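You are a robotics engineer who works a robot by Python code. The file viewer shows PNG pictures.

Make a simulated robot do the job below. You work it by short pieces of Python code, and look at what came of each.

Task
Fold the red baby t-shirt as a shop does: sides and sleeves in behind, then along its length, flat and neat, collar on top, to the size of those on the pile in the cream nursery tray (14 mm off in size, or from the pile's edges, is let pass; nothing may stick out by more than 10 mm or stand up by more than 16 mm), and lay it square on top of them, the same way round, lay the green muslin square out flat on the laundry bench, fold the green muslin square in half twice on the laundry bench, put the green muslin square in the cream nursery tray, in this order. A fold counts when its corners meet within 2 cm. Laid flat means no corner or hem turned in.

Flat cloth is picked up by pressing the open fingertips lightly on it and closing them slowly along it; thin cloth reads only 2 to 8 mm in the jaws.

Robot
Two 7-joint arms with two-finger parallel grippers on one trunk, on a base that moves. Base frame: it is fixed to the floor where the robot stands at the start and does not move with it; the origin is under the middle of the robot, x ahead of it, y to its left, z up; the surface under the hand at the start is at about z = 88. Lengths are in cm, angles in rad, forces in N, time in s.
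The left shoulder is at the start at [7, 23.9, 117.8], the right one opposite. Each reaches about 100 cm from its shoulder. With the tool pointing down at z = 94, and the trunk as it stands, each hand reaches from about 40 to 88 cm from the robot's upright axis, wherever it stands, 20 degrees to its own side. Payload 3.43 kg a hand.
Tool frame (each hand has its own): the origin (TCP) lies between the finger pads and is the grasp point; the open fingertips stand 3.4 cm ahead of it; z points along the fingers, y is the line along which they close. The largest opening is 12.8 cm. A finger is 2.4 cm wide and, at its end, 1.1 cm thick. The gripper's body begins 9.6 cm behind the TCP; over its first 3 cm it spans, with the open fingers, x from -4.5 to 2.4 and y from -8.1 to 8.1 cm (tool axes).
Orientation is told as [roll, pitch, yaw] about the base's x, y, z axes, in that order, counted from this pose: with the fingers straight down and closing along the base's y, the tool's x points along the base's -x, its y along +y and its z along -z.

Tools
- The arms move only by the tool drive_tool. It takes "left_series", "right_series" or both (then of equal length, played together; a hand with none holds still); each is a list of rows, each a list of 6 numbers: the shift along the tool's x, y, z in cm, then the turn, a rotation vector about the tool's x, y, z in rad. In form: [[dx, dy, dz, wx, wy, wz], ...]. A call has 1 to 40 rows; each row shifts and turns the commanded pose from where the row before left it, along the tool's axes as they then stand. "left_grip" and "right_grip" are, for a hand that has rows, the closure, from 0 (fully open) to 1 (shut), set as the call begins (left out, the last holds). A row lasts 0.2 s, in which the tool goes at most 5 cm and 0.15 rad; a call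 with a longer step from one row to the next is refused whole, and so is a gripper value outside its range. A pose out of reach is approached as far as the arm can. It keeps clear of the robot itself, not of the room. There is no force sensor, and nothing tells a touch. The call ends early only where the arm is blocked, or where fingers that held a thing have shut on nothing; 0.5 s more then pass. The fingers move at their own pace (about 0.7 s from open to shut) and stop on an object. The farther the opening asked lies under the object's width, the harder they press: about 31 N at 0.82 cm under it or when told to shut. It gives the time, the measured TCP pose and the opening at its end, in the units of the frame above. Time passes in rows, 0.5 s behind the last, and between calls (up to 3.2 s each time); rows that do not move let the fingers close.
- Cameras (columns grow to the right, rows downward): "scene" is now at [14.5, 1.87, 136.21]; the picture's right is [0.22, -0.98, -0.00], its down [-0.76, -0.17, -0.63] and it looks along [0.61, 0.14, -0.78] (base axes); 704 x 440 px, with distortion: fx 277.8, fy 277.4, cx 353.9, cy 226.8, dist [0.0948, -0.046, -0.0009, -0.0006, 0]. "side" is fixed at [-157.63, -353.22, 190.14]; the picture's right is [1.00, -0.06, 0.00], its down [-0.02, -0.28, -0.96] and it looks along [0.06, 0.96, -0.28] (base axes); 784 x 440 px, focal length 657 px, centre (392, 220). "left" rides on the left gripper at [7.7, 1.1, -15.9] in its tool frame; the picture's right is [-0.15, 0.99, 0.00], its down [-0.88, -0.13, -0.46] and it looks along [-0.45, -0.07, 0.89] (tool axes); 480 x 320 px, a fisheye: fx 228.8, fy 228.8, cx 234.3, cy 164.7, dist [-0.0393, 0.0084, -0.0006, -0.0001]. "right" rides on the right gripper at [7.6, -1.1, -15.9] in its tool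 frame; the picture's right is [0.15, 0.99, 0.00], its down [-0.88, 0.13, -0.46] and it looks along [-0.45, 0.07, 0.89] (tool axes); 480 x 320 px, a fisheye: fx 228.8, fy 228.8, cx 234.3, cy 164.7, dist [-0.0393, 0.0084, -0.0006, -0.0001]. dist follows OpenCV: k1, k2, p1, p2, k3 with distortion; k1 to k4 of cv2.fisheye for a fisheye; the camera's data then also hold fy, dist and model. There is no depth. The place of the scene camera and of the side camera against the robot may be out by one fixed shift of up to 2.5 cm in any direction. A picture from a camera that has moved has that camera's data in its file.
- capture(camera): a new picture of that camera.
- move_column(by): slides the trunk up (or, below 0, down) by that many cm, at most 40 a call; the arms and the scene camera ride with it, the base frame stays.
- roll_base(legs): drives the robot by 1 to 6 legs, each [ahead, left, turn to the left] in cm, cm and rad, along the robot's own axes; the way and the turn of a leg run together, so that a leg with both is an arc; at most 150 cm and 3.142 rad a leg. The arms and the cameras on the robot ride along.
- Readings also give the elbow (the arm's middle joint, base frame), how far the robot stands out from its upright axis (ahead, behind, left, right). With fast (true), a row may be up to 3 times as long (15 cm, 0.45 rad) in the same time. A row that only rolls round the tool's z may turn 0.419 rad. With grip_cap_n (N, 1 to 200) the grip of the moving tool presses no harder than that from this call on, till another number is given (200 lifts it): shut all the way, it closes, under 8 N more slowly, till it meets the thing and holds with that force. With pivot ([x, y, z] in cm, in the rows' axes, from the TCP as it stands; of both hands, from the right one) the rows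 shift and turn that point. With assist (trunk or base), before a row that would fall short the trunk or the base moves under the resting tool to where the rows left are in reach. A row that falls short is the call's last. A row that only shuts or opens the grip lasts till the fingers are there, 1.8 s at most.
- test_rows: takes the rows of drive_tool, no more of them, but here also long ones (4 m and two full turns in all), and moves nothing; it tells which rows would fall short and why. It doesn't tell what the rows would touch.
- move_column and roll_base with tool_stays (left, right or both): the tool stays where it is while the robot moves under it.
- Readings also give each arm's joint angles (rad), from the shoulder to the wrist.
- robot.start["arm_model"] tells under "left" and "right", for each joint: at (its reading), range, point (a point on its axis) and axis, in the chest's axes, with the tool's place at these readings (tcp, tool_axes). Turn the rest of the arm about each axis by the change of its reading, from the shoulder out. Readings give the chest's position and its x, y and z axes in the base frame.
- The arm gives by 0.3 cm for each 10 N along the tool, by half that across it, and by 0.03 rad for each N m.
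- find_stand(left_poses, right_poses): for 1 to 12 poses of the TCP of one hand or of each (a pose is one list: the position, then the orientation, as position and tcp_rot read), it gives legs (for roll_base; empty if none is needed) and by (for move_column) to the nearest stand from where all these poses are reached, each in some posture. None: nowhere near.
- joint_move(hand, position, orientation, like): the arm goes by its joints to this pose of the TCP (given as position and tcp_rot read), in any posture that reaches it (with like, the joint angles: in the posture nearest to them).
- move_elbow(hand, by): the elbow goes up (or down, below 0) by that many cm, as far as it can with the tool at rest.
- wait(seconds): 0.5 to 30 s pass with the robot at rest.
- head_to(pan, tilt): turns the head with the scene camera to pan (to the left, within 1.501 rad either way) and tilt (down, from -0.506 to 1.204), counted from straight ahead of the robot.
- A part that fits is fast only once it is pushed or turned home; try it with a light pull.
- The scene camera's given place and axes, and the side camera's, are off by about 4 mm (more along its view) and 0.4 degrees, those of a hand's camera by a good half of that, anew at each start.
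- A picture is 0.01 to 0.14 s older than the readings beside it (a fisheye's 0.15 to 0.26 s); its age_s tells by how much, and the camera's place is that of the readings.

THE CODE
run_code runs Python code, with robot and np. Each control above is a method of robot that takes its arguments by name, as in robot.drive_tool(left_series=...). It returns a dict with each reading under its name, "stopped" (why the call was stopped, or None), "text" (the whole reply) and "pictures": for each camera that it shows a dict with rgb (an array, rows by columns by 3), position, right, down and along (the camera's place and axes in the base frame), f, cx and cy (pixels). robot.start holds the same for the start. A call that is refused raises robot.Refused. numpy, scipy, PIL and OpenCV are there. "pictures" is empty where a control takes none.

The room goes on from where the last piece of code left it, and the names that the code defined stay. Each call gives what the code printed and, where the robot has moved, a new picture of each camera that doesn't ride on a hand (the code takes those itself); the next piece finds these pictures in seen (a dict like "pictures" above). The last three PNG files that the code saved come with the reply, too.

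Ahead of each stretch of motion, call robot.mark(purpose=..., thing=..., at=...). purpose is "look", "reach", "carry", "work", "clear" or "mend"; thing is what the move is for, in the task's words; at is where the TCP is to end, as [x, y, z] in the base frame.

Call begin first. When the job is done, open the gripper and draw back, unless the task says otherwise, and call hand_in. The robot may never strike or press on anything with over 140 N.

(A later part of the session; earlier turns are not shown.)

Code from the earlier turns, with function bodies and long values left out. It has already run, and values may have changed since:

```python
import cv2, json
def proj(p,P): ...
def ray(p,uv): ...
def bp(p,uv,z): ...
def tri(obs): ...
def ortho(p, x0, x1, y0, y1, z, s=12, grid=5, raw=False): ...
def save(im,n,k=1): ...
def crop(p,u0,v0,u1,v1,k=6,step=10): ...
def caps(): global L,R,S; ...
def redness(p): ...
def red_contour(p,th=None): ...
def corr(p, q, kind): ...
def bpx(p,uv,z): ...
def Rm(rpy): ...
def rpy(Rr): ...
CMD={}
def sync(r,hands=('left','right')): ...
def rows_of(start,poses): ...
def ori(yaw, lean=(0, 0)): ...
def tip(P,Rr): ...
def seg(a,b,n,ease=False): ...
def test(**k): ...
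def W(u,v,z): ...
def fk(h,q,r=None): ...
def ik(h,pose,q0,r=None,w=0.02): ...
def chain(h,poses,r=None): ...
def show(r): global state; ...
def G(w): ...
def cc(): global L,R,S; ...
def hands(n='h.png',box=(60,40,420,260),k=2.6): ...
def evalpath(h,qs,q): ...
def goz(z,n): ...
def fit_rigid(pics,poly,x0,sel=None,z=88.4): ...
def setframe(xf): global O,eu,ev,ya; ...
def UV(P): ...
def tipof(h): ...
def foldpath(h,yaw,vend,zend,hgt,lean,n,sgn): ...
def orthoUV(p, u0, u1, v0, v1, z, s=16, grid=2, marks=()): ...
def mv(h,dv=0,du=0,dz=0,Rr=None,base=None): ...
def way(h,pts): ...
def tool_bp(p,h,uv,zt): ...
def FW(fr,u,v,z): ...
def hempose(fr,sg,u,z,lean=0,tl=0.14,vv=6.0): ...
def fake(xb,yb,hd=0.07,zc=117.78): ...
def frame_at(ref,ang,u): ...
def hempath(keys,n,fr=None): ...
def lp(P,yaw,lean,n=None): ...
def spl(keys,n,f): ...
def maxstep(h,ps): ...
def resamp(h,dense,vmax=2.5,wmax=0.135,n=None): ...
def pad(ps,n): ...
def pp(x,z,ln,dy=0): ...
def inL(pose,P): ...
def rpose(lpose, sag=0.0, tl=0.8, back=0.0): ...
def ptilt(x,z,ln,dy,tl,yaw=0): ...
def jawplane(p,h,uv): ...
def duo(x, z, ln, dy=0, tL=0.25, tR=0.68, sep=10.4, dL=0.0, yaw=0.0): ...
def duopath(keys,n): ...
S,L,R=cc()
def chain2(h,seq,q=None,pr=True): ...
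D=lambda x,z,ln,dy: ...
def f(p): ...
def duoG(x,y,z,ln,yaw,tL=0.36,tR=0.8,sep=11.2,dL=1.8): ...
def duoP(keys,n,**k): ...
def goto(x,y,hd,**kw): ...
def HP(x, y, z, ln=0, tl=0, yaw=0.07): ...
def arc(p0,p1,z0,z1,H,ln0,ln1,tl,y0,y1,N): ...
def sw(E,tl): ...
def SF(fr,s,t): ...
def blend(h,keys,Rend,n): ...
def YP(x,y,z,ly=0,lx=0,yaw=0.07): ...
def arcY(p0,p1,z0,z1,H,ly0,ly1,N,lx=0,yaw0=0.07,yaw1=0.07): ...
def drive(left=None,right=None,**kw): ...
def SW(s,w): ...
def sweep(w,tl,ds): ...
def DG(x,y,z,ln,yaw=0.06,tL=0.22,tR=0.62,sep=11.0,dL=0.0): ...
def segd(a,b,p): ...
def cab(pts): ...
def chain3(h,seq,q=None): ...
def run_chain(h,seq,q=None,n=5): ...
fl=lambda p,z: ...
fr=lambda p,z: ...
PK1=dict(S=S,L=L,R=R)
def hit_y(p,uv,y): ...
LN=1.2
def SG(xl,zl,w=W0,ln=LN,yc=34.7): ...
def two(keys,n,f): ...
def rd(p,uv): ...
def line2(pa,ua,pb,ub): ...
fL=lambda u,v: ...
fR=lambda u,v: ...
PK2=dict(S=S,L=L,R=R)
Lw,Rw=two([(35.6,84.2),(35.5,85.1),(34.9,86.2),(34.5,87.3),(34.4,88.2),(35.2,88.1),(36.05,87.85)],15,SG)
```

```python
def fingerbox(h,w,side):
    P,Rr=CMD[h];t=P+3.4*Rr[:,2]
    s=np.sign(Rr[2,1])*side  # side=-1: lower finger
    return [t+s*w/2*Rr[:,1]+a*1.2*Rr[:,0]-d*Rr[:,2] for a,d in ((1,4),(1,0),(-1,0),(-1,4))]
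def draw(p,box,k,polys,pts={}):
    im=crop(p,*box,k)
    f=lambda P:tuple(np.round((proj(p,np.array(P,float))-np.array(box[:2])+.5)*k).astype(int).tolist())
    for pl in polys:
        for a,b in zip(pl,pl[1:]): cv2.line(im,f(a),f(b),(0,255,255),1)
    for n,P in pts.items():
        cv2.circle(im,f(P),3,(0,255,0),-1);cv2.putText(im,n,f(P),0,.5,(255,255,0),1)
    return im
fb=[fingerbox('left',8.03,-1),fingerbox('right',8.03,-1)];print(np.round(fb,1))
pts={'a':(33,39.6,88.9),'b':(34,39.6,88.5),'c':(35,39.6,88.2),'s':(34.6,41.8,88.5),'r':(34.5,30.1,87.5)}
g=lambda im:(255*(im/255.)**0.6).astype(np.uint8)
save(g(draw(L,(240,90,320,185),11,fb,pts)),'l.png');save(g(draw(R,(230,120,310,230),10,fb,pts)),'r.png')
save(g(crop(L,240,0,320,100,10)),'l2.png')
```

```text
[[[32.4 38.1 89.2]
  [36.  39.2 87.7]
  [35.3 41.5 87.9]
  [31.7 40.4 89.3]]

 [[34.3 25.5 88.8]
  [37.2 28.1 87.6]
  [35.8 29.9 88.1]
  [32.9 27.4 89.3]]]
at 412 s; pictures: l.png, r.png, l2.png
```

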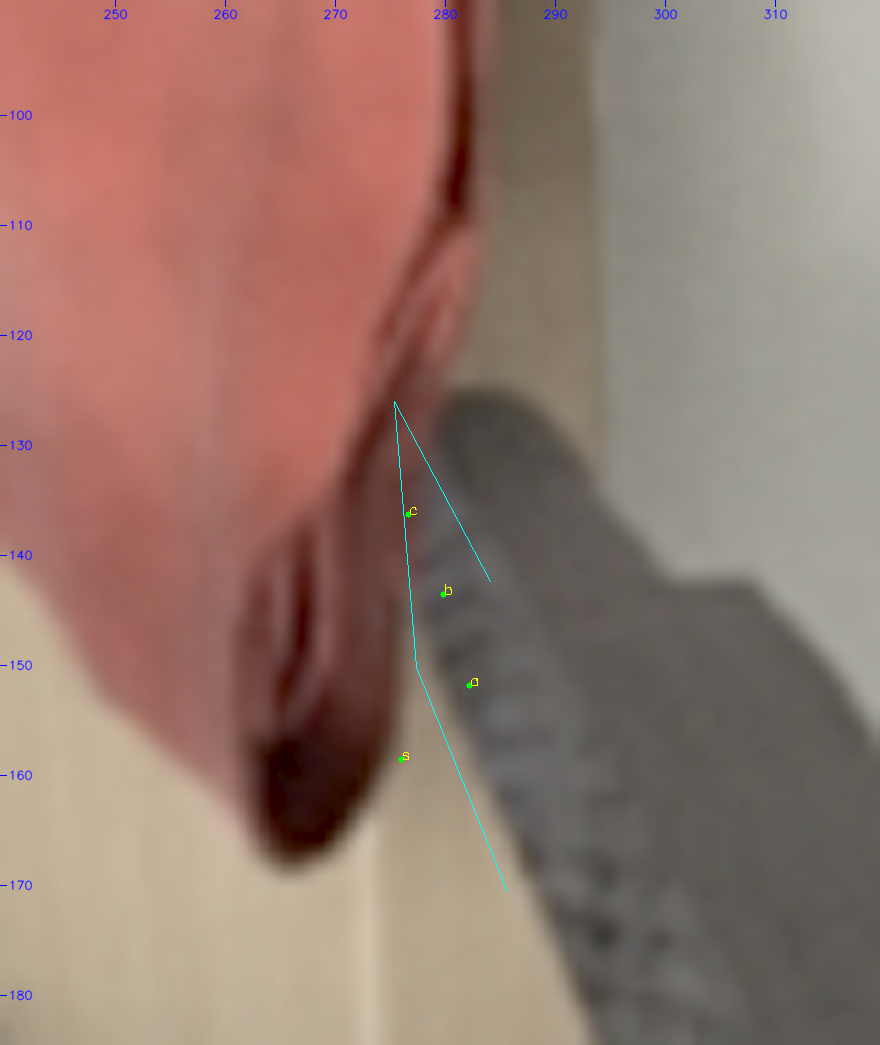

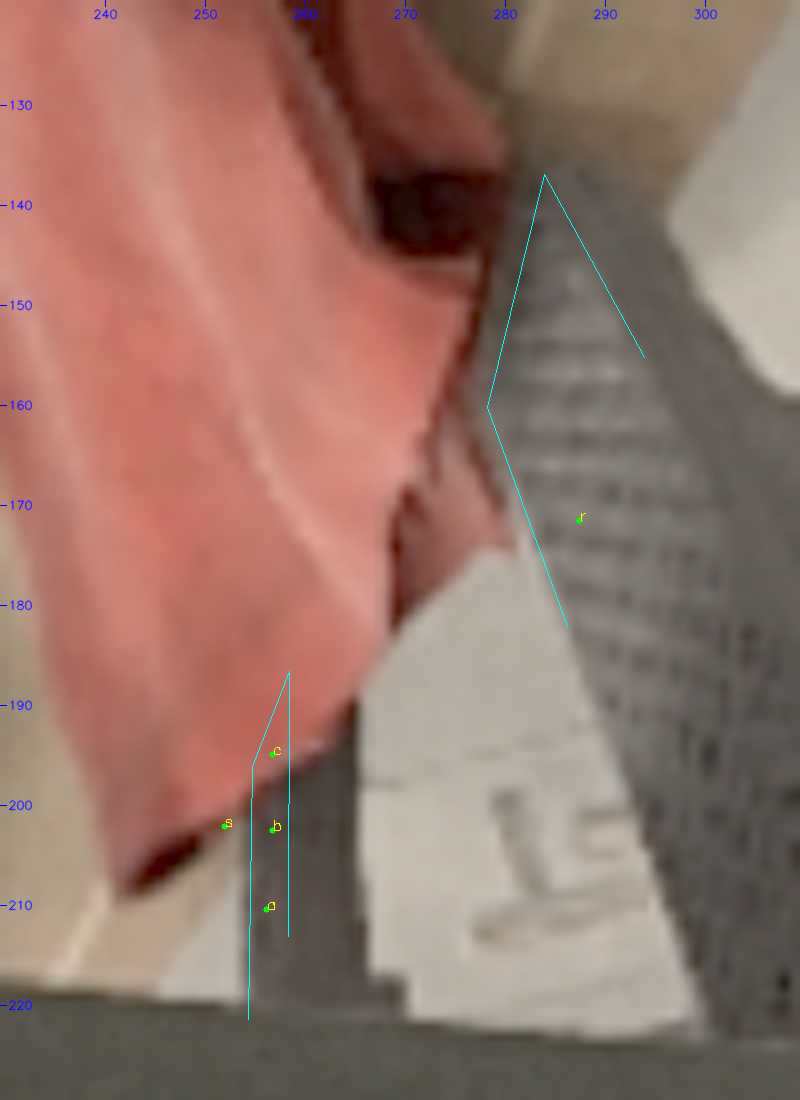

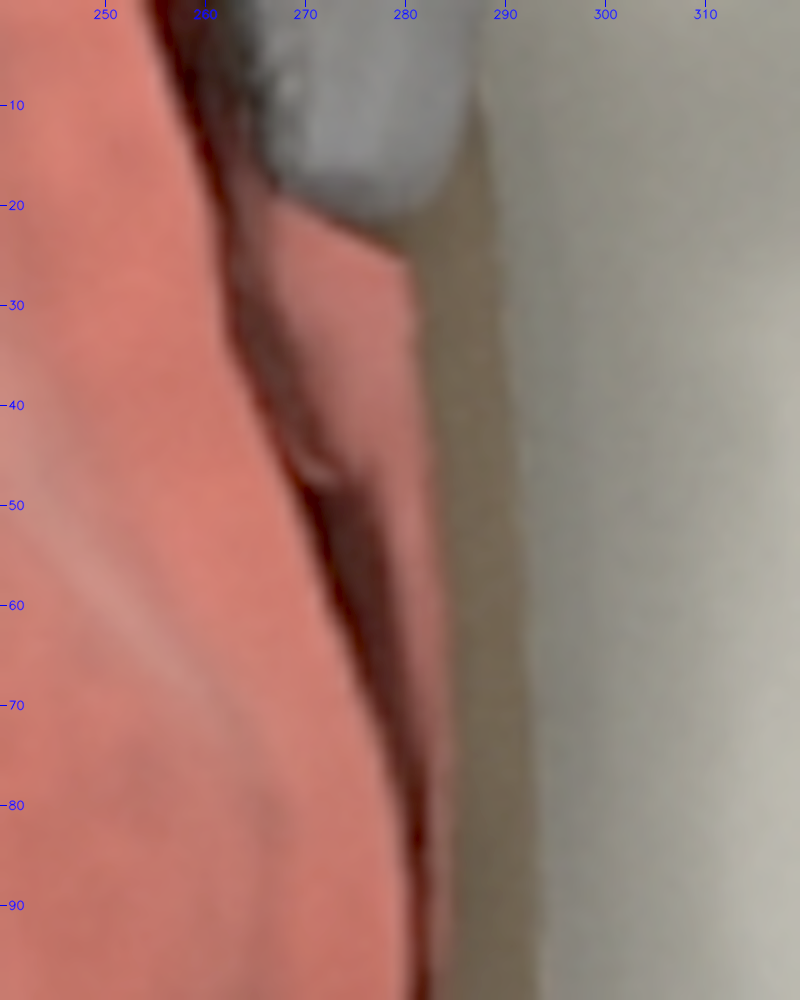

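```python
robot.mark(purpose='mend',thing='red baby t-shirt',at=[33,40,87])
def SU(xu,zu,w=10.0,dzR=0.15,yl=40.6,yr=28.9):
    a,b=DG(xu-w/2*np.cos(LN),(yl+yr)/2,zu-w/2*np.sin(LN),LN,0.075,sep=yl-yr)
    return a,(b[0]+np.array([0,0,dzR]),b[1])
ks=[(SU(38.9,94.0),3),(SU(39.2,90.3),4),(SU(39.25,88.85),4),(SU(39.25,88.85),1),(SU(37.75,88.85),6),(SU(37.75,88.85),2),(SU(37.6,91.2),4)]
Lw=way('left',[(k[0],n) for k,n in ks]);Rw=way('right',[(k[1],n) for k,n in ks])
t=test(left=Lw,right=Rw)
if 'every row' in t['text']:
    drive(left=Lw,right=Rw,lw=10,rw=10,grip_cap_n=200)
cc();hands('h.png',(110,10,350,220),3.7);save(ortho(S,26,56,18,46,89.5,24,2),'o.png')
```

```text
every row is in reach
t 417.0 stop=None
 left tip [35.34 40.6  86.54] err [-0.01  0.01 -0.01] rerr 0.004 w 10.04 q [ 1.74 -0.09 -2.49  2.14 -2.55  1.83  1.13] elb [22.3, 50.6, 122.7]
 right tip [36.19 28.96 86.68] err [-0.04  0.06 -0.01] rerr 0.004 w 10.02 q [ 1.16  0.79 -1.81  2.2  -0.37 -0.83  0.27] elb [14.1, -20.4, 104.3]
at 417 s; pictures: scene, side, h.png, o.png
```

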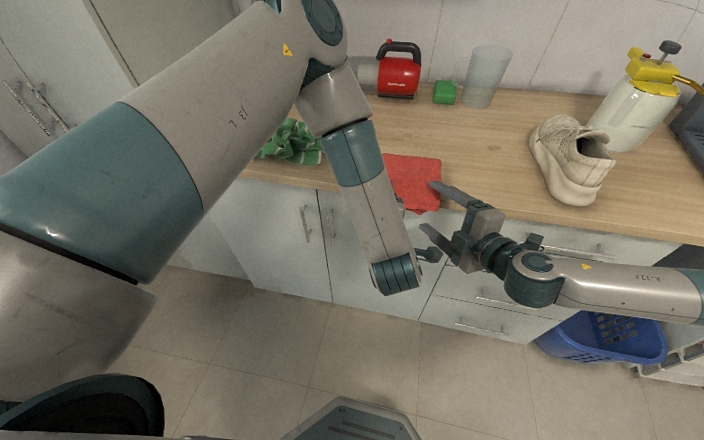

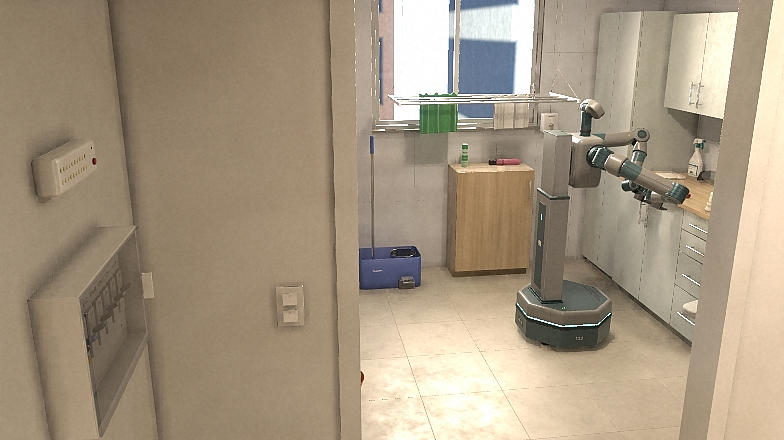

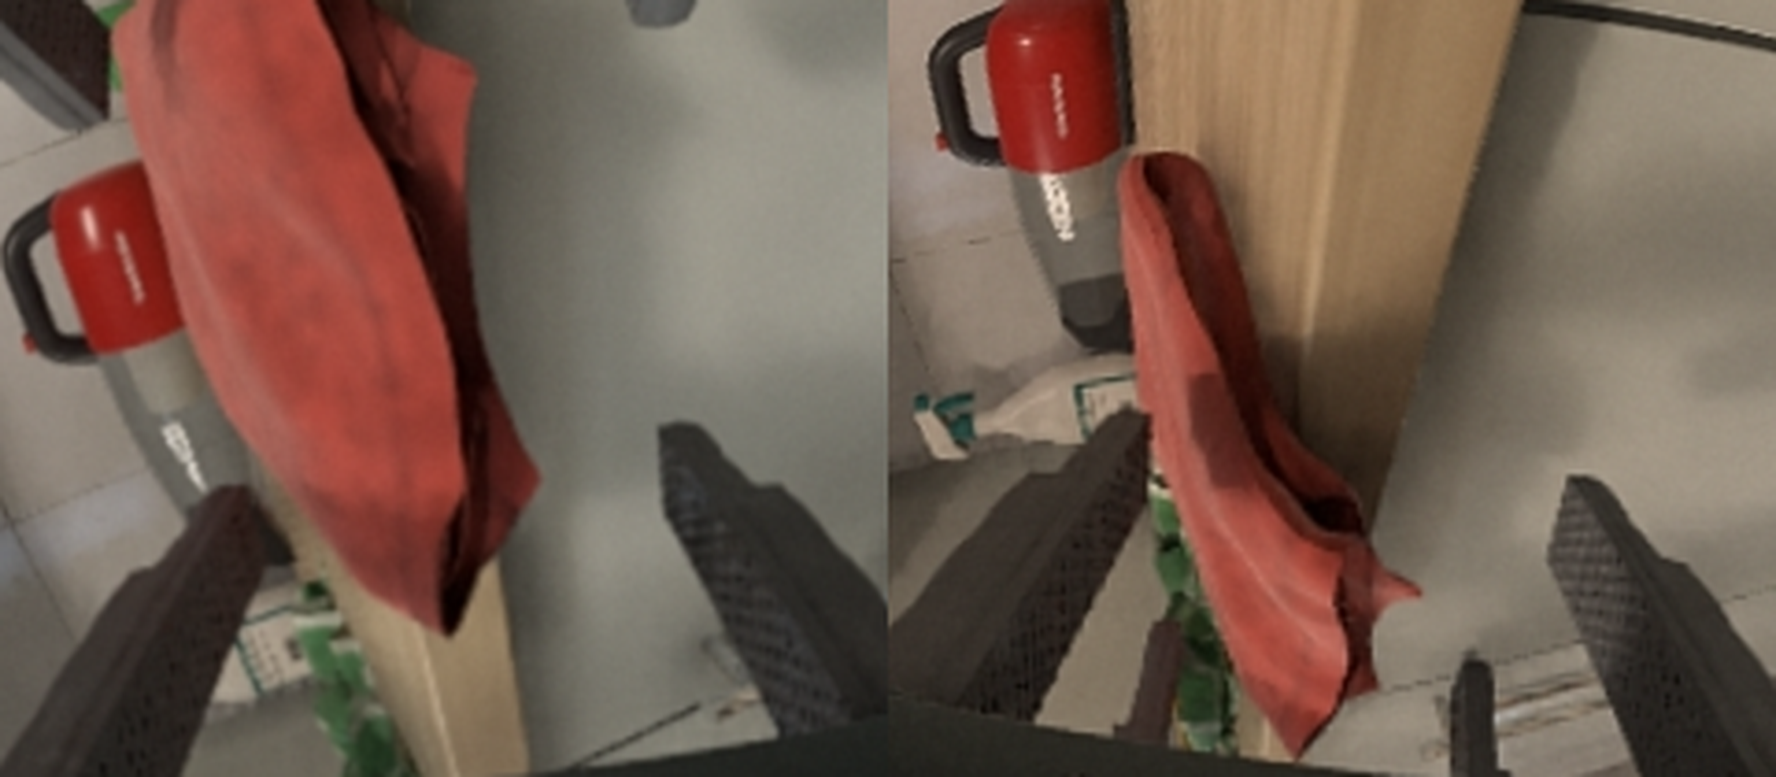

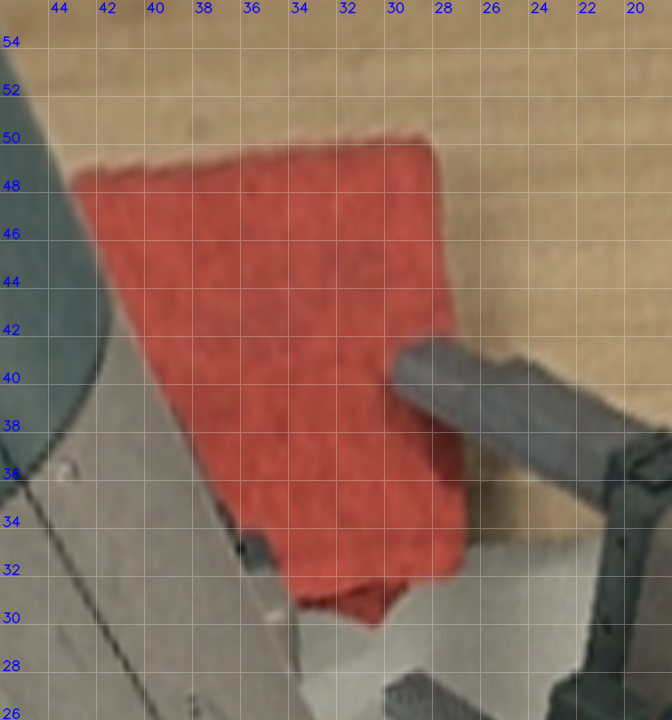

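```python
fL=lambda u,v:(110+u/3.7-.5,10+v/3.7-.5);fR=lambda u,v:(110+(u-888)/3.7-.5,10+v/3.7-.5)
print('collarL',tri([(L,fL(542,480)),(R,fR(1378,690))]))
print('collarR',tri([(L,fL(478,66)),(R,fR(1423,594))]))
print('hemL',tri([(L,fL(448,637)),(R,fR(1298,760))]))
for uv in [(1250,420),(1290,510),(1345,548),(1300,460),(1360,505),(1365,535)]: print(uv,np.round(hit_y(R,fR(*uv),26.7),2))
for uv in [(470,590),(490,560),(520,520)]: print(uv,[np.round(hit_y(L,fL(*uv),y),1) for y in (41.8,41,40.3)])
save(g(crop(L,200,110,280,195,11)),'l.png');save(g(crop(R,195,115,275,225,9)),'r.png')
PK3=dict(S=S,L=L,R=R)
```

```text
collarL (array([33.62, 39.52, 85.06]), [array([-1. ,  0.3]), array([0.7, 0. ])])
collarR (array([33.67, 30.04, 85.53]), [array([-1.1,  0.3]), array([0.8, 0.1])])
hemL (array([32.22, 41.75, 88.25]), [array([-0.3,  0.1]), array([ 0.2, -0. ])])
(1250, 420) [37.42 26.7  89.29]
(1290, 510) [35.04 26.7  88.94]
(1345, 548) [33.95 26.7  88.03]
(1300, 460) [36.19 26.7  88.44]
(1360, 505) [34.86 26.7  87.45]
(1365, 535) [34.15 26.7  87.54]
(470, 590) [array([33.4, 41.8, 87.2]), array([32.6, 41. , 87.4]), array([31.9, 40.3, 87.6])]
(490, 560) [array([34.1, 41.8, 86.3]), array([33.3, 41. , 86.6]), array([32.6, 40.3, 86.9])]
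(520, 520) [array([35.1, 41.8, 85. ]), array([34.2, 41. , 85.4]), array([33.4, 40.3, 85.7])]
at 417 s; pictures: l.png, r.png
```

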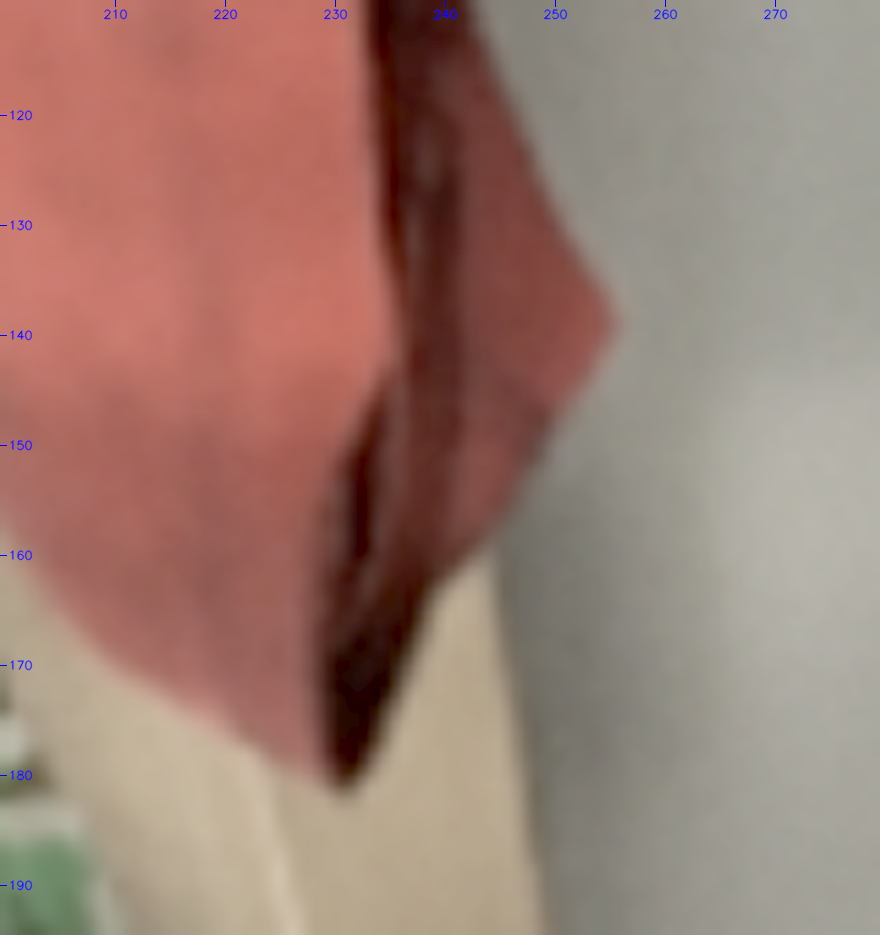

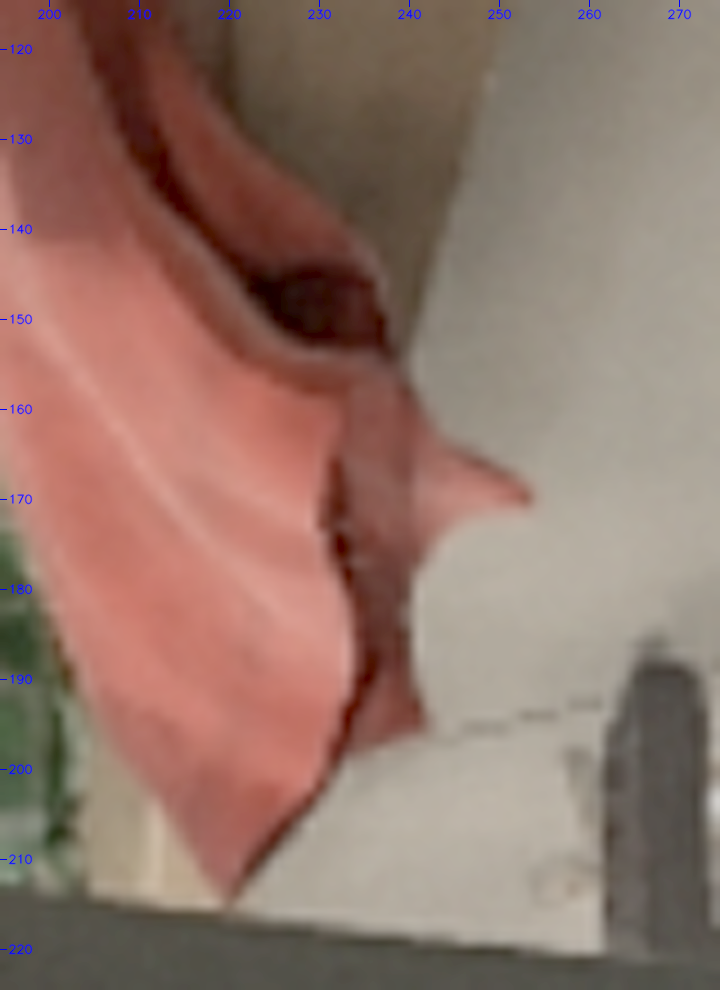

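```python
robot.mark(purpose='reach',thing='red baby t-shirt',at=[33.5,41,92.8])
W0=7.6;SEP=13.6;YC=35.0
def SG(xl,zl,w=W0,ln=LN):
    return DG(xl+w/2*np.cos(ln),YC,zl+w/2*np.sin(ln),ln,0.075,sep=SEP)
ks=[(SG(34.7,83.9),2),(SG(35.95,84.1),3),(SG(35.95,85.3),2),(SG(35.75,86.8),3),(SG(35.55,88.2),3)]
Lw=way('left',[(k[0],n) for k,n in ks]);Rw=way('right',[(k[1],n) for k,n in ks])
t=test(left=Lw,right=Rw)
if 'every row' in t['text']:
    drive(left=Lw,right=Rw,lw=W0,rw=W0,grip_cap_n=200)
cc();hands('h.png',(130,20,350,220),4)
fb=[fingerbox('left',W0,-1),fingerbox('right',W0,-1)]
save(g(draw(L,(240,70,320,175),10,fb)),'l.png');save(g(draw(R,(230,120,310,230),10,fb)),'r.png')
```

```text
every row is in reach
t 419.9 stop=None
 left tip [36.36 41.82 91.73] err [-0.06  0.03 -0.02] rerr 0.004 w 7.63 q [ 1.86 -0.03 -2.45  2.21 -2.51  1.78  1.09] elb [21.5, 52.7, 128.0]
 right tip [37.36 28.31 91.75] err [-0.08  0.09  0.01] rerr 0.005 w 7.62 q [ 1.28  0.82 -1.81  2.25 -0.23 -0.83  0.24] elb [14.8, -21.4, 108.3]
at 420 s; pictures: scene, side, h.png, l.png, r.png
```

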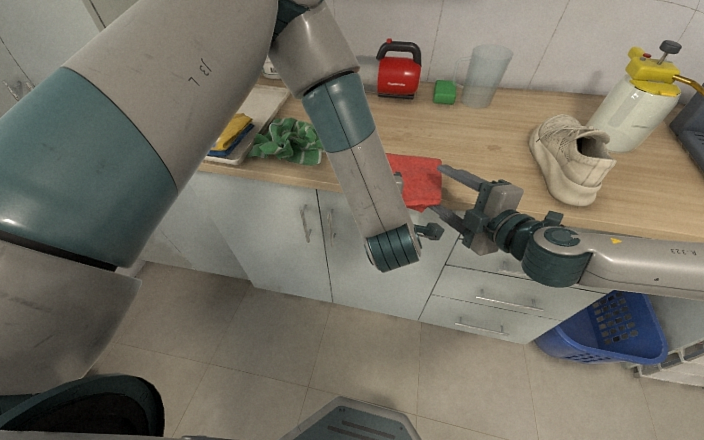

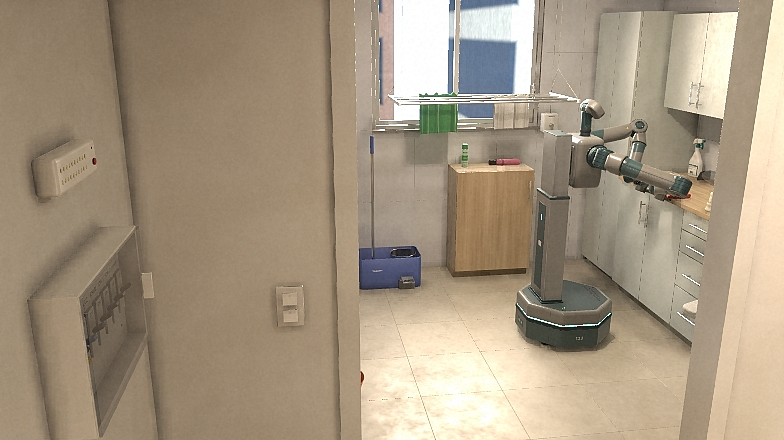

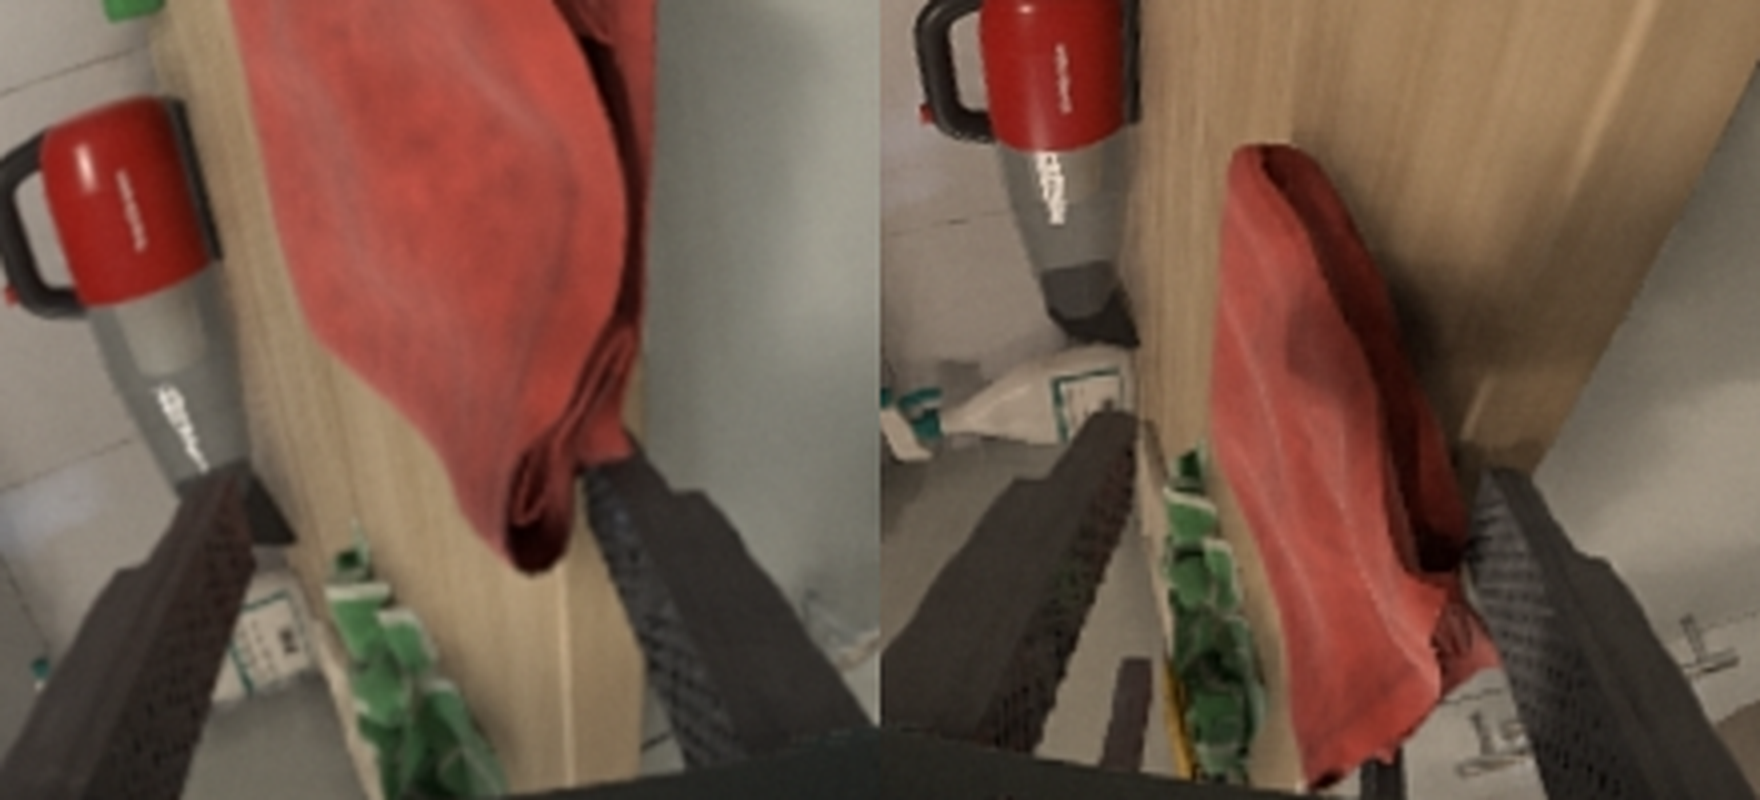

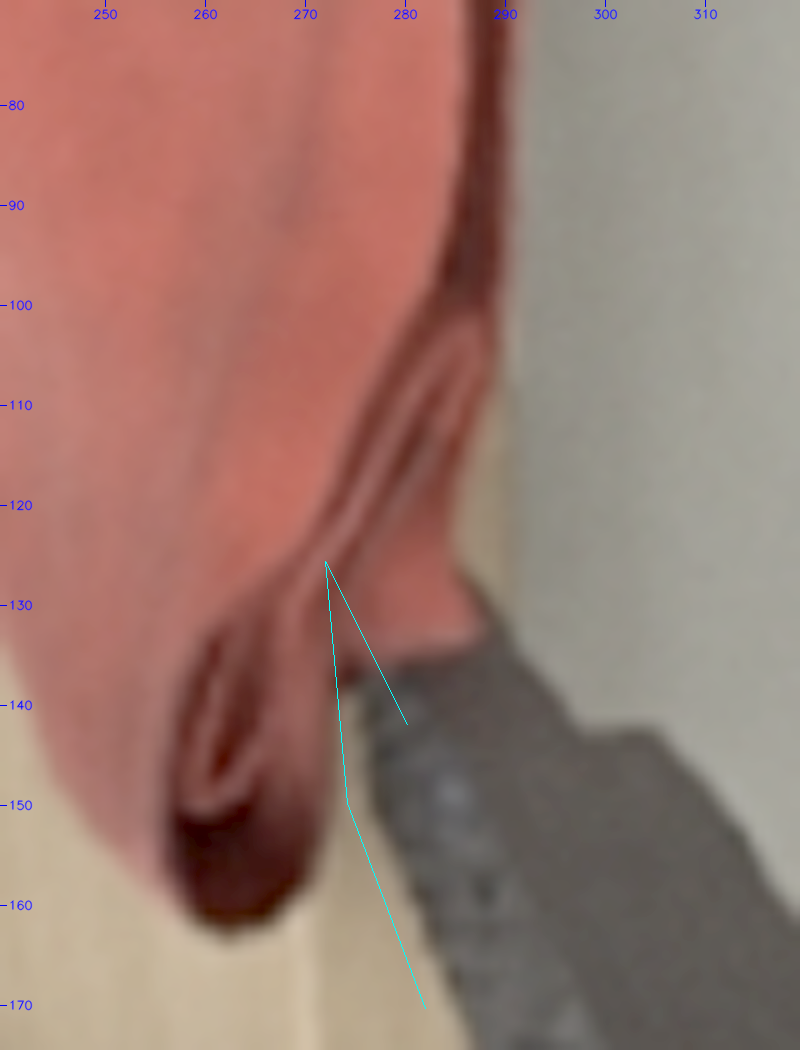

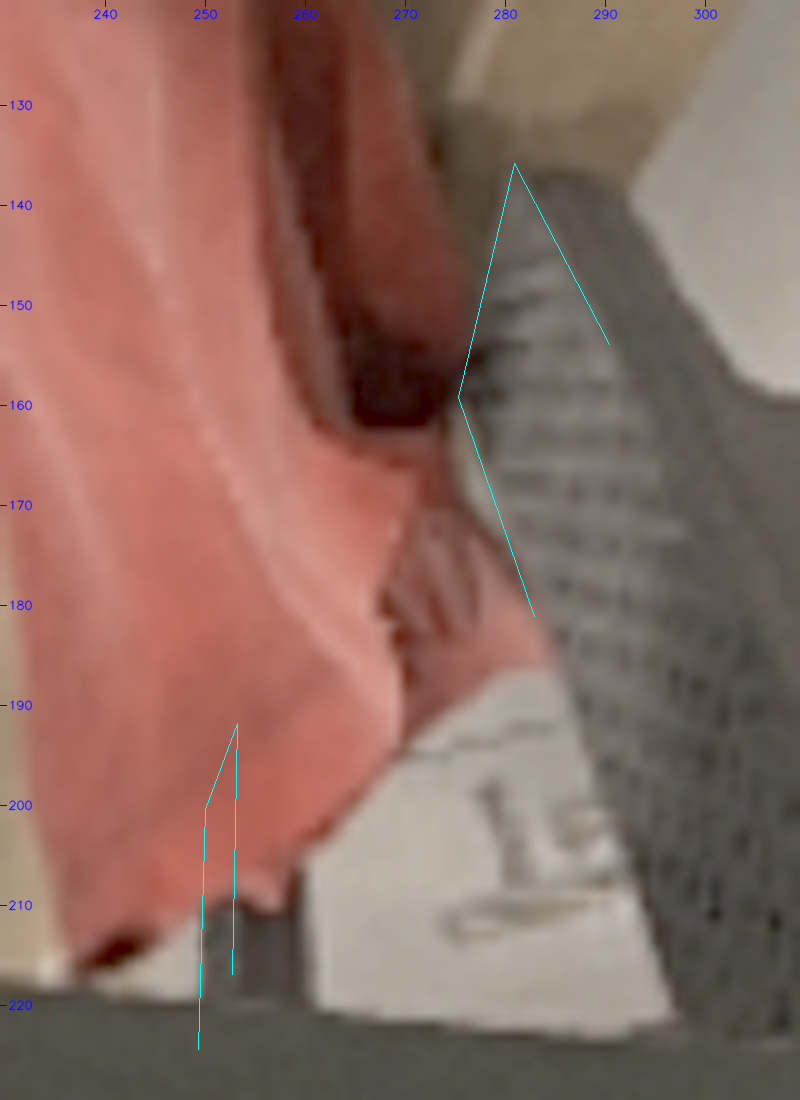

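```python
print(np.round(fb,2))
for uv in [(276,153),(273,162),(265,155),(271,166),(262,163),(273,140),(266,125)]:
    print(uv,[np.round(hit_y(R,uv,y),1) for y in (26.7,27.3,28,29)])
save(g(crop(S,385,165,475,230,12)),'s.png')
save(g(crop(L,230,0,320,80,10)),'l.png')
print('hemL',tri([(L,(260,161)),(R,(237,216))]),'collar',tri([(L,(288,133)),(R,(257,210))]))
```

```text
[[[31.81 39.39 89.52]
  [35.38 40.53 88.11]
  [34.71 42.83 88.29]
  [31.15 41.68 89.71]]

 [[33.93 24.65 89.13]
  [36.78 27.19 87.95]
  [35.34 29.04 88.45]
  [32.49 26.5  89.63]]]
(276, 153) [array([35. , 26.7, 89.3]), array([35.3, 27.3, 89. ]), array([35.5, 28. , 88.6]), array([35.9, 29. , 88.2])]
(273, 162) [array([34.3, 26.7, 89.8]), array([34.5, 27.3, 89.5]), array([34.8, 28. , 89.2]), array([35.1, 29. , 88.8])]
(265, 155) [array([35.1, 26.7, 90.3]), array([35.3, 27.3, 90. ]), array([35.6, 28. , 89.7]), array([36. , 29. , 89.3])]
(271, 166) [array([34. , 26.7, 90.1]), array([34.2, 27.3, 89.8]), array([34.4, 28. , 89.5]), array([34.8, 29. , 89.1])]
(262, 163) [array([34.4, 26.7, 90.8]), array([34.6, 27.3, 90.5]), array([34.9, 28. , 90.3]), array([35.2, 29. , 89.9])]
(273, 140) [array([36.3, 26.7, 89.1]), array([36.6, 27.3, 88.8]), array([36.9, 28. , 88.5]), array([37.3, 29. , 88. ])]
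(266, 125) [array([37.8, 26.7, 89.2]), array([38.2, 27.3, 88.9]), array([38.6, 28. , 88.6]), array([39.1, 29. , 88.1])]
hemL (array([32.68, 41.36, 90.99]), [array([-1.7,  0.4]), array([1., 0.])]) collar (array([32.5 , 39.41, 88.53]), [array([-1.9,  0.4]), array([1.1, 0.2])])
at 420 s; pictures: s.png, l.png
```

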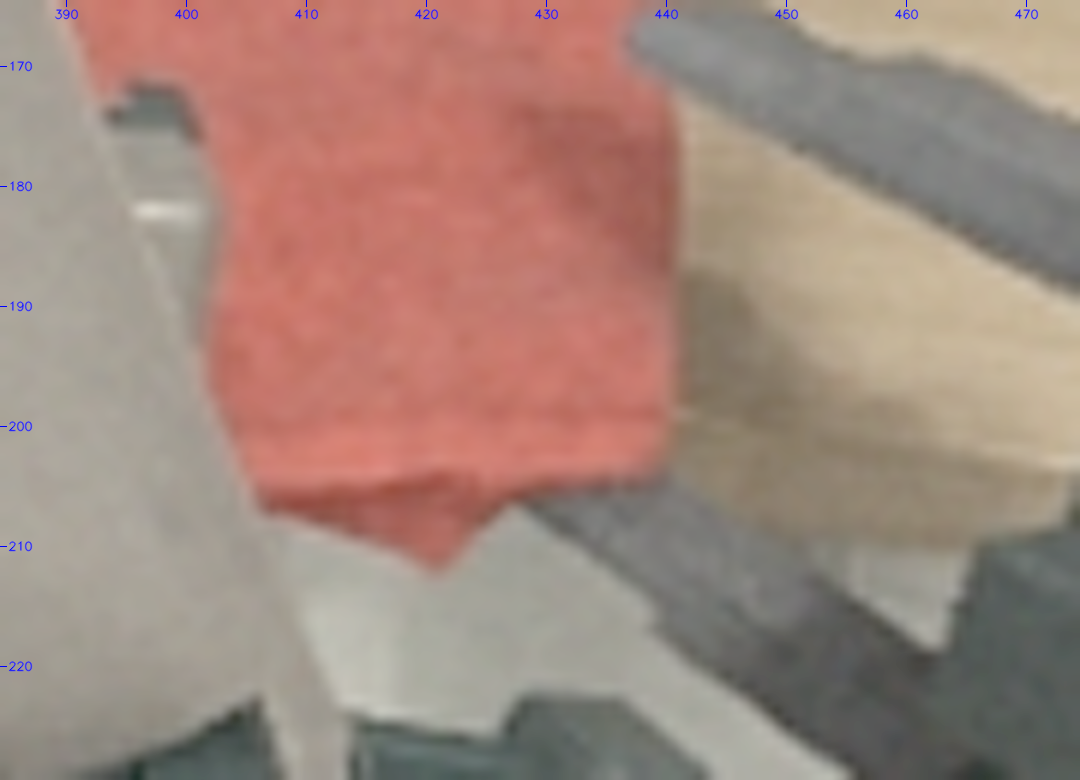

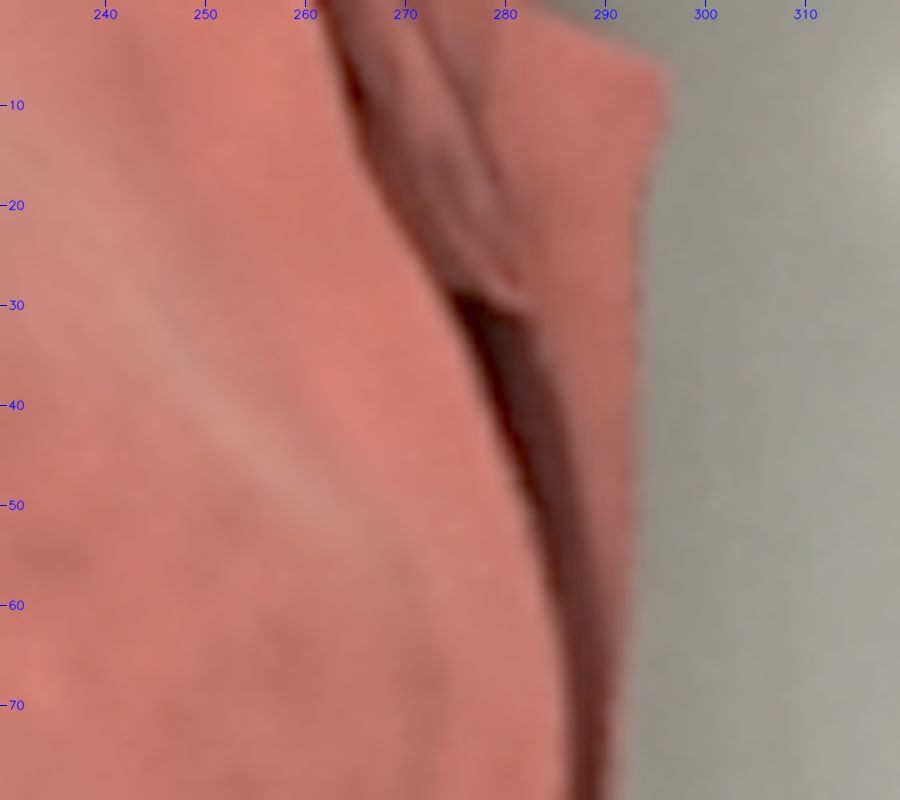

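```python
robot.mark(purpose='work',thing='red baby t-shirt',at=[33.3,41,91.8])
xc=35.55+W0/2*np.cos(LN);zc_=88.2+W0/2*np.sin(LN)
G1=DG(xc-0.3,YC,zc_-1.0,LN,0.075,sep=SEP)
Lw=way('left',[(CMD['left'],2),(G1[0],5),(G1[0],5)]);Rw=way('right',[(CMD['right'],2),(G1[1],5),(G1[1],5)])
drive(left=Lw,right=Rw,lw=0,rw=0,grip_cap_n=14)
cc();hands('h.png',(150,40,330,220),4.8);save(g(crop(S,385,150,475,230,10)),'s.png')
```

```text
t 426.1 stop=None
 left tip [36.08 41.83 90.72] err [-0.04  0.04 -0.02] rerr 0.003 w 0.55 q [ 1.85 -0.04 -2.47  2.2  -2.52  1.79  1.1 ] elb [21.6, 52.3, 127.2]
 right tip [37.1  28.33 90.74] err [-0.04  0.1  -0.01] rerr 0.005 w 0.53 q [ 1.26  0.82 -1.81  2.24 -0.27 -0.82  0.24] elb [14.6, -21.3, 107.5]
at 426 s; pictures: scene, side, h.png, s.png
```

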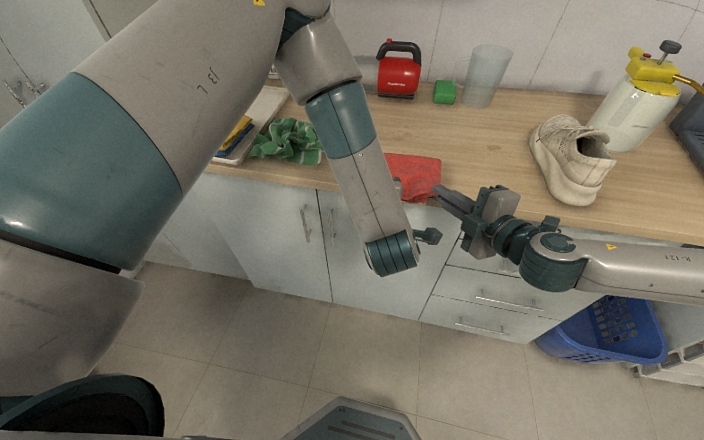

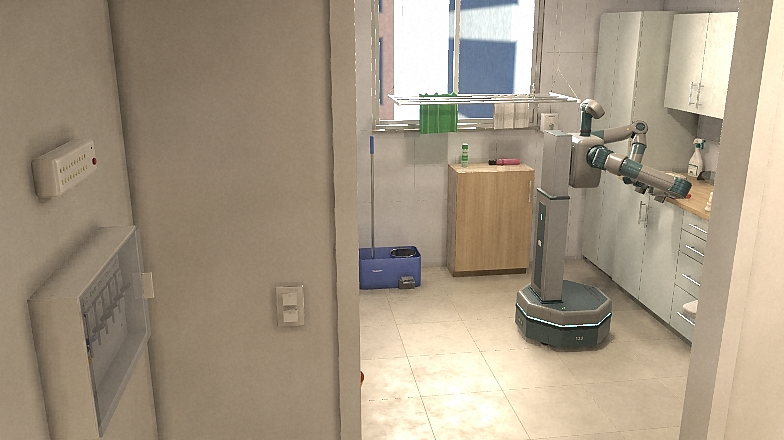

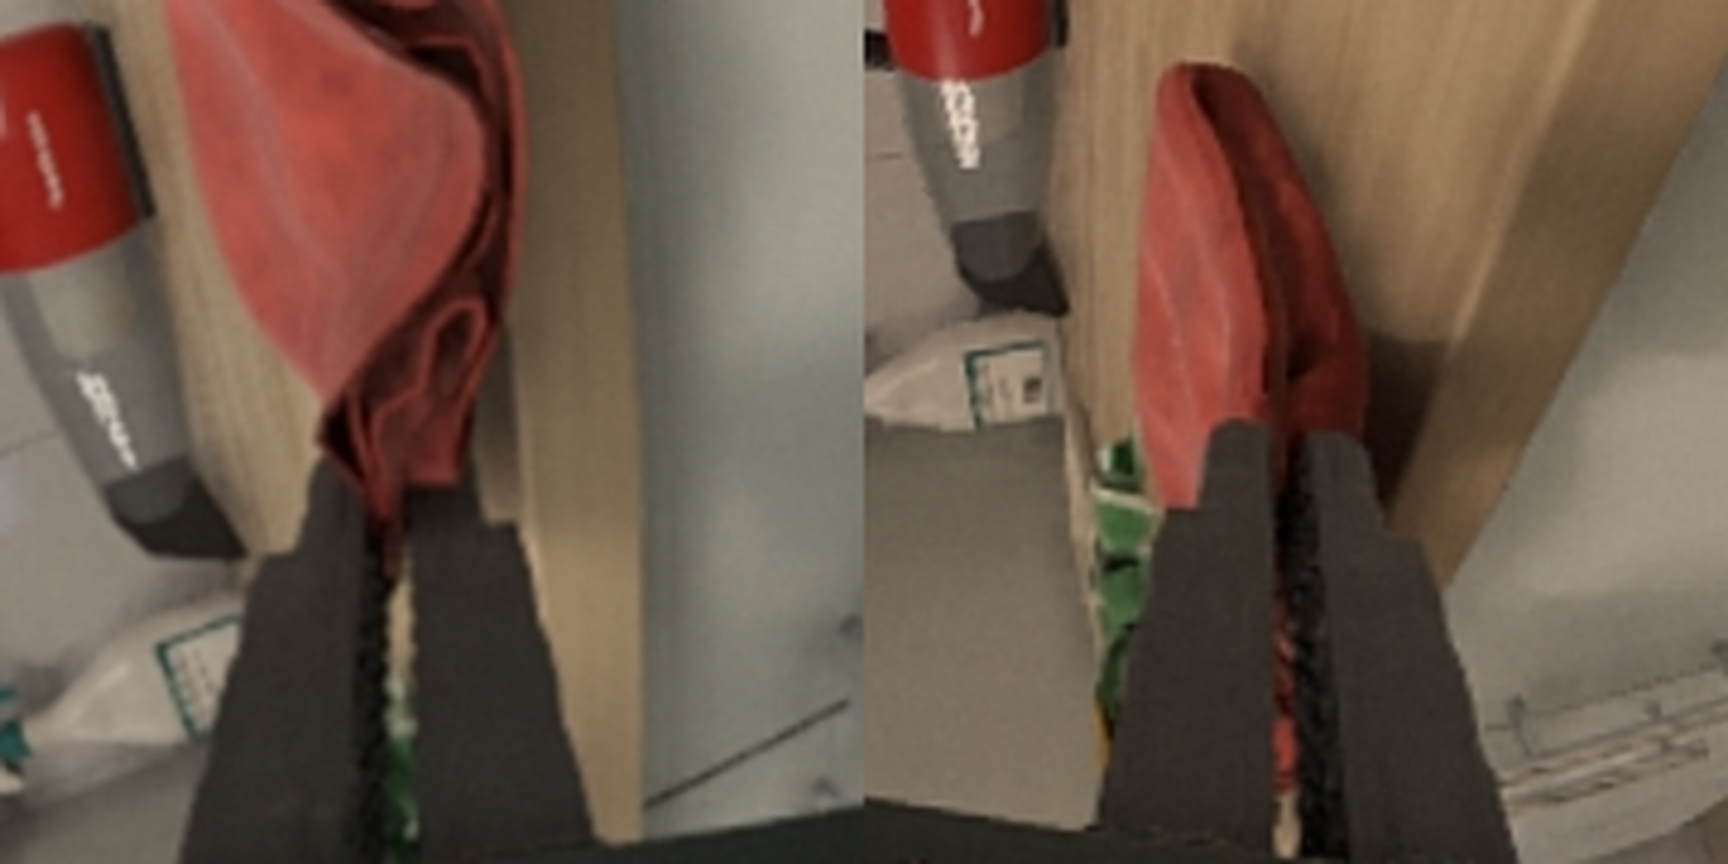

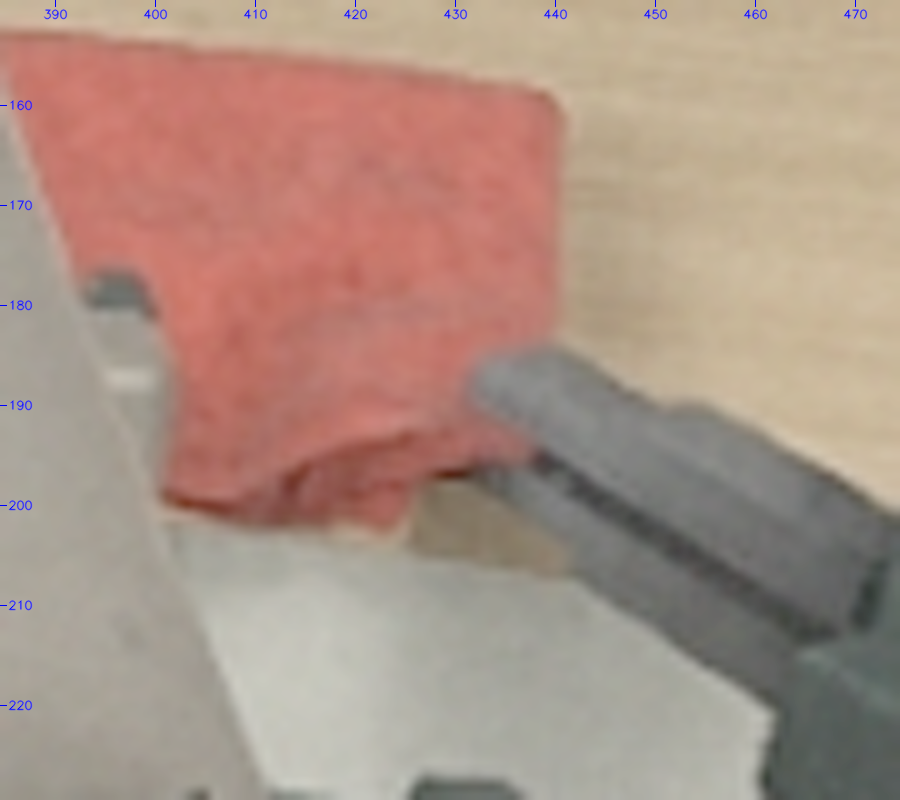

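```python
robot.mark(purpose='carry',thing='red baby t-shirt',at=[34,41,110.4])
x0=xc-0.3;z0=zc_-1.0
f=lambda x,z,ln,sep:DG(x,YC,z,ln,0.075,sep=sep)
Lw,Rw=two([(x0,z0,1.2,13.6),(37.3,92.3,1.1,13.75),(37.9,95.3,0.85,13.95),(38,99,0.55,14.05),(37.2,103,0.28,14.05),(35.5,106,0.1,14.05),(34.5,107,0.05,14.05)],20,f)
t=test(left=Lw,right=Rw)
if 'every row' in t['text']:
    drive(left=Lw,right=Rw)
cc();hands('h.png',(130,0,350,220),4);save(g(crop(S,340,80,520,230,6)),'s.png')
```

```text
every row is in reach
t 430.6 stop=None
 left tip [ 33.96  42.03 106.99] err [-0.01  0.02 -0.01] rerr 0.004 w 0.55 q [ 2.14  0.27 -1.98  1.62 -1.15  1.53 -0.37] elb [15.1, 64.4, 139.6]
 right tip [ 35.05  28.07 107.05] err [0.01 0.08 0.05] rerr 0.004 w 0.51 q [ 2.05  0.66 -1.96  1.8   2.26 -0.88 -0.71] elb [16.6, -16.0, 133.3]
at 431 s; pictures: scene, side, h.png, s.png
```

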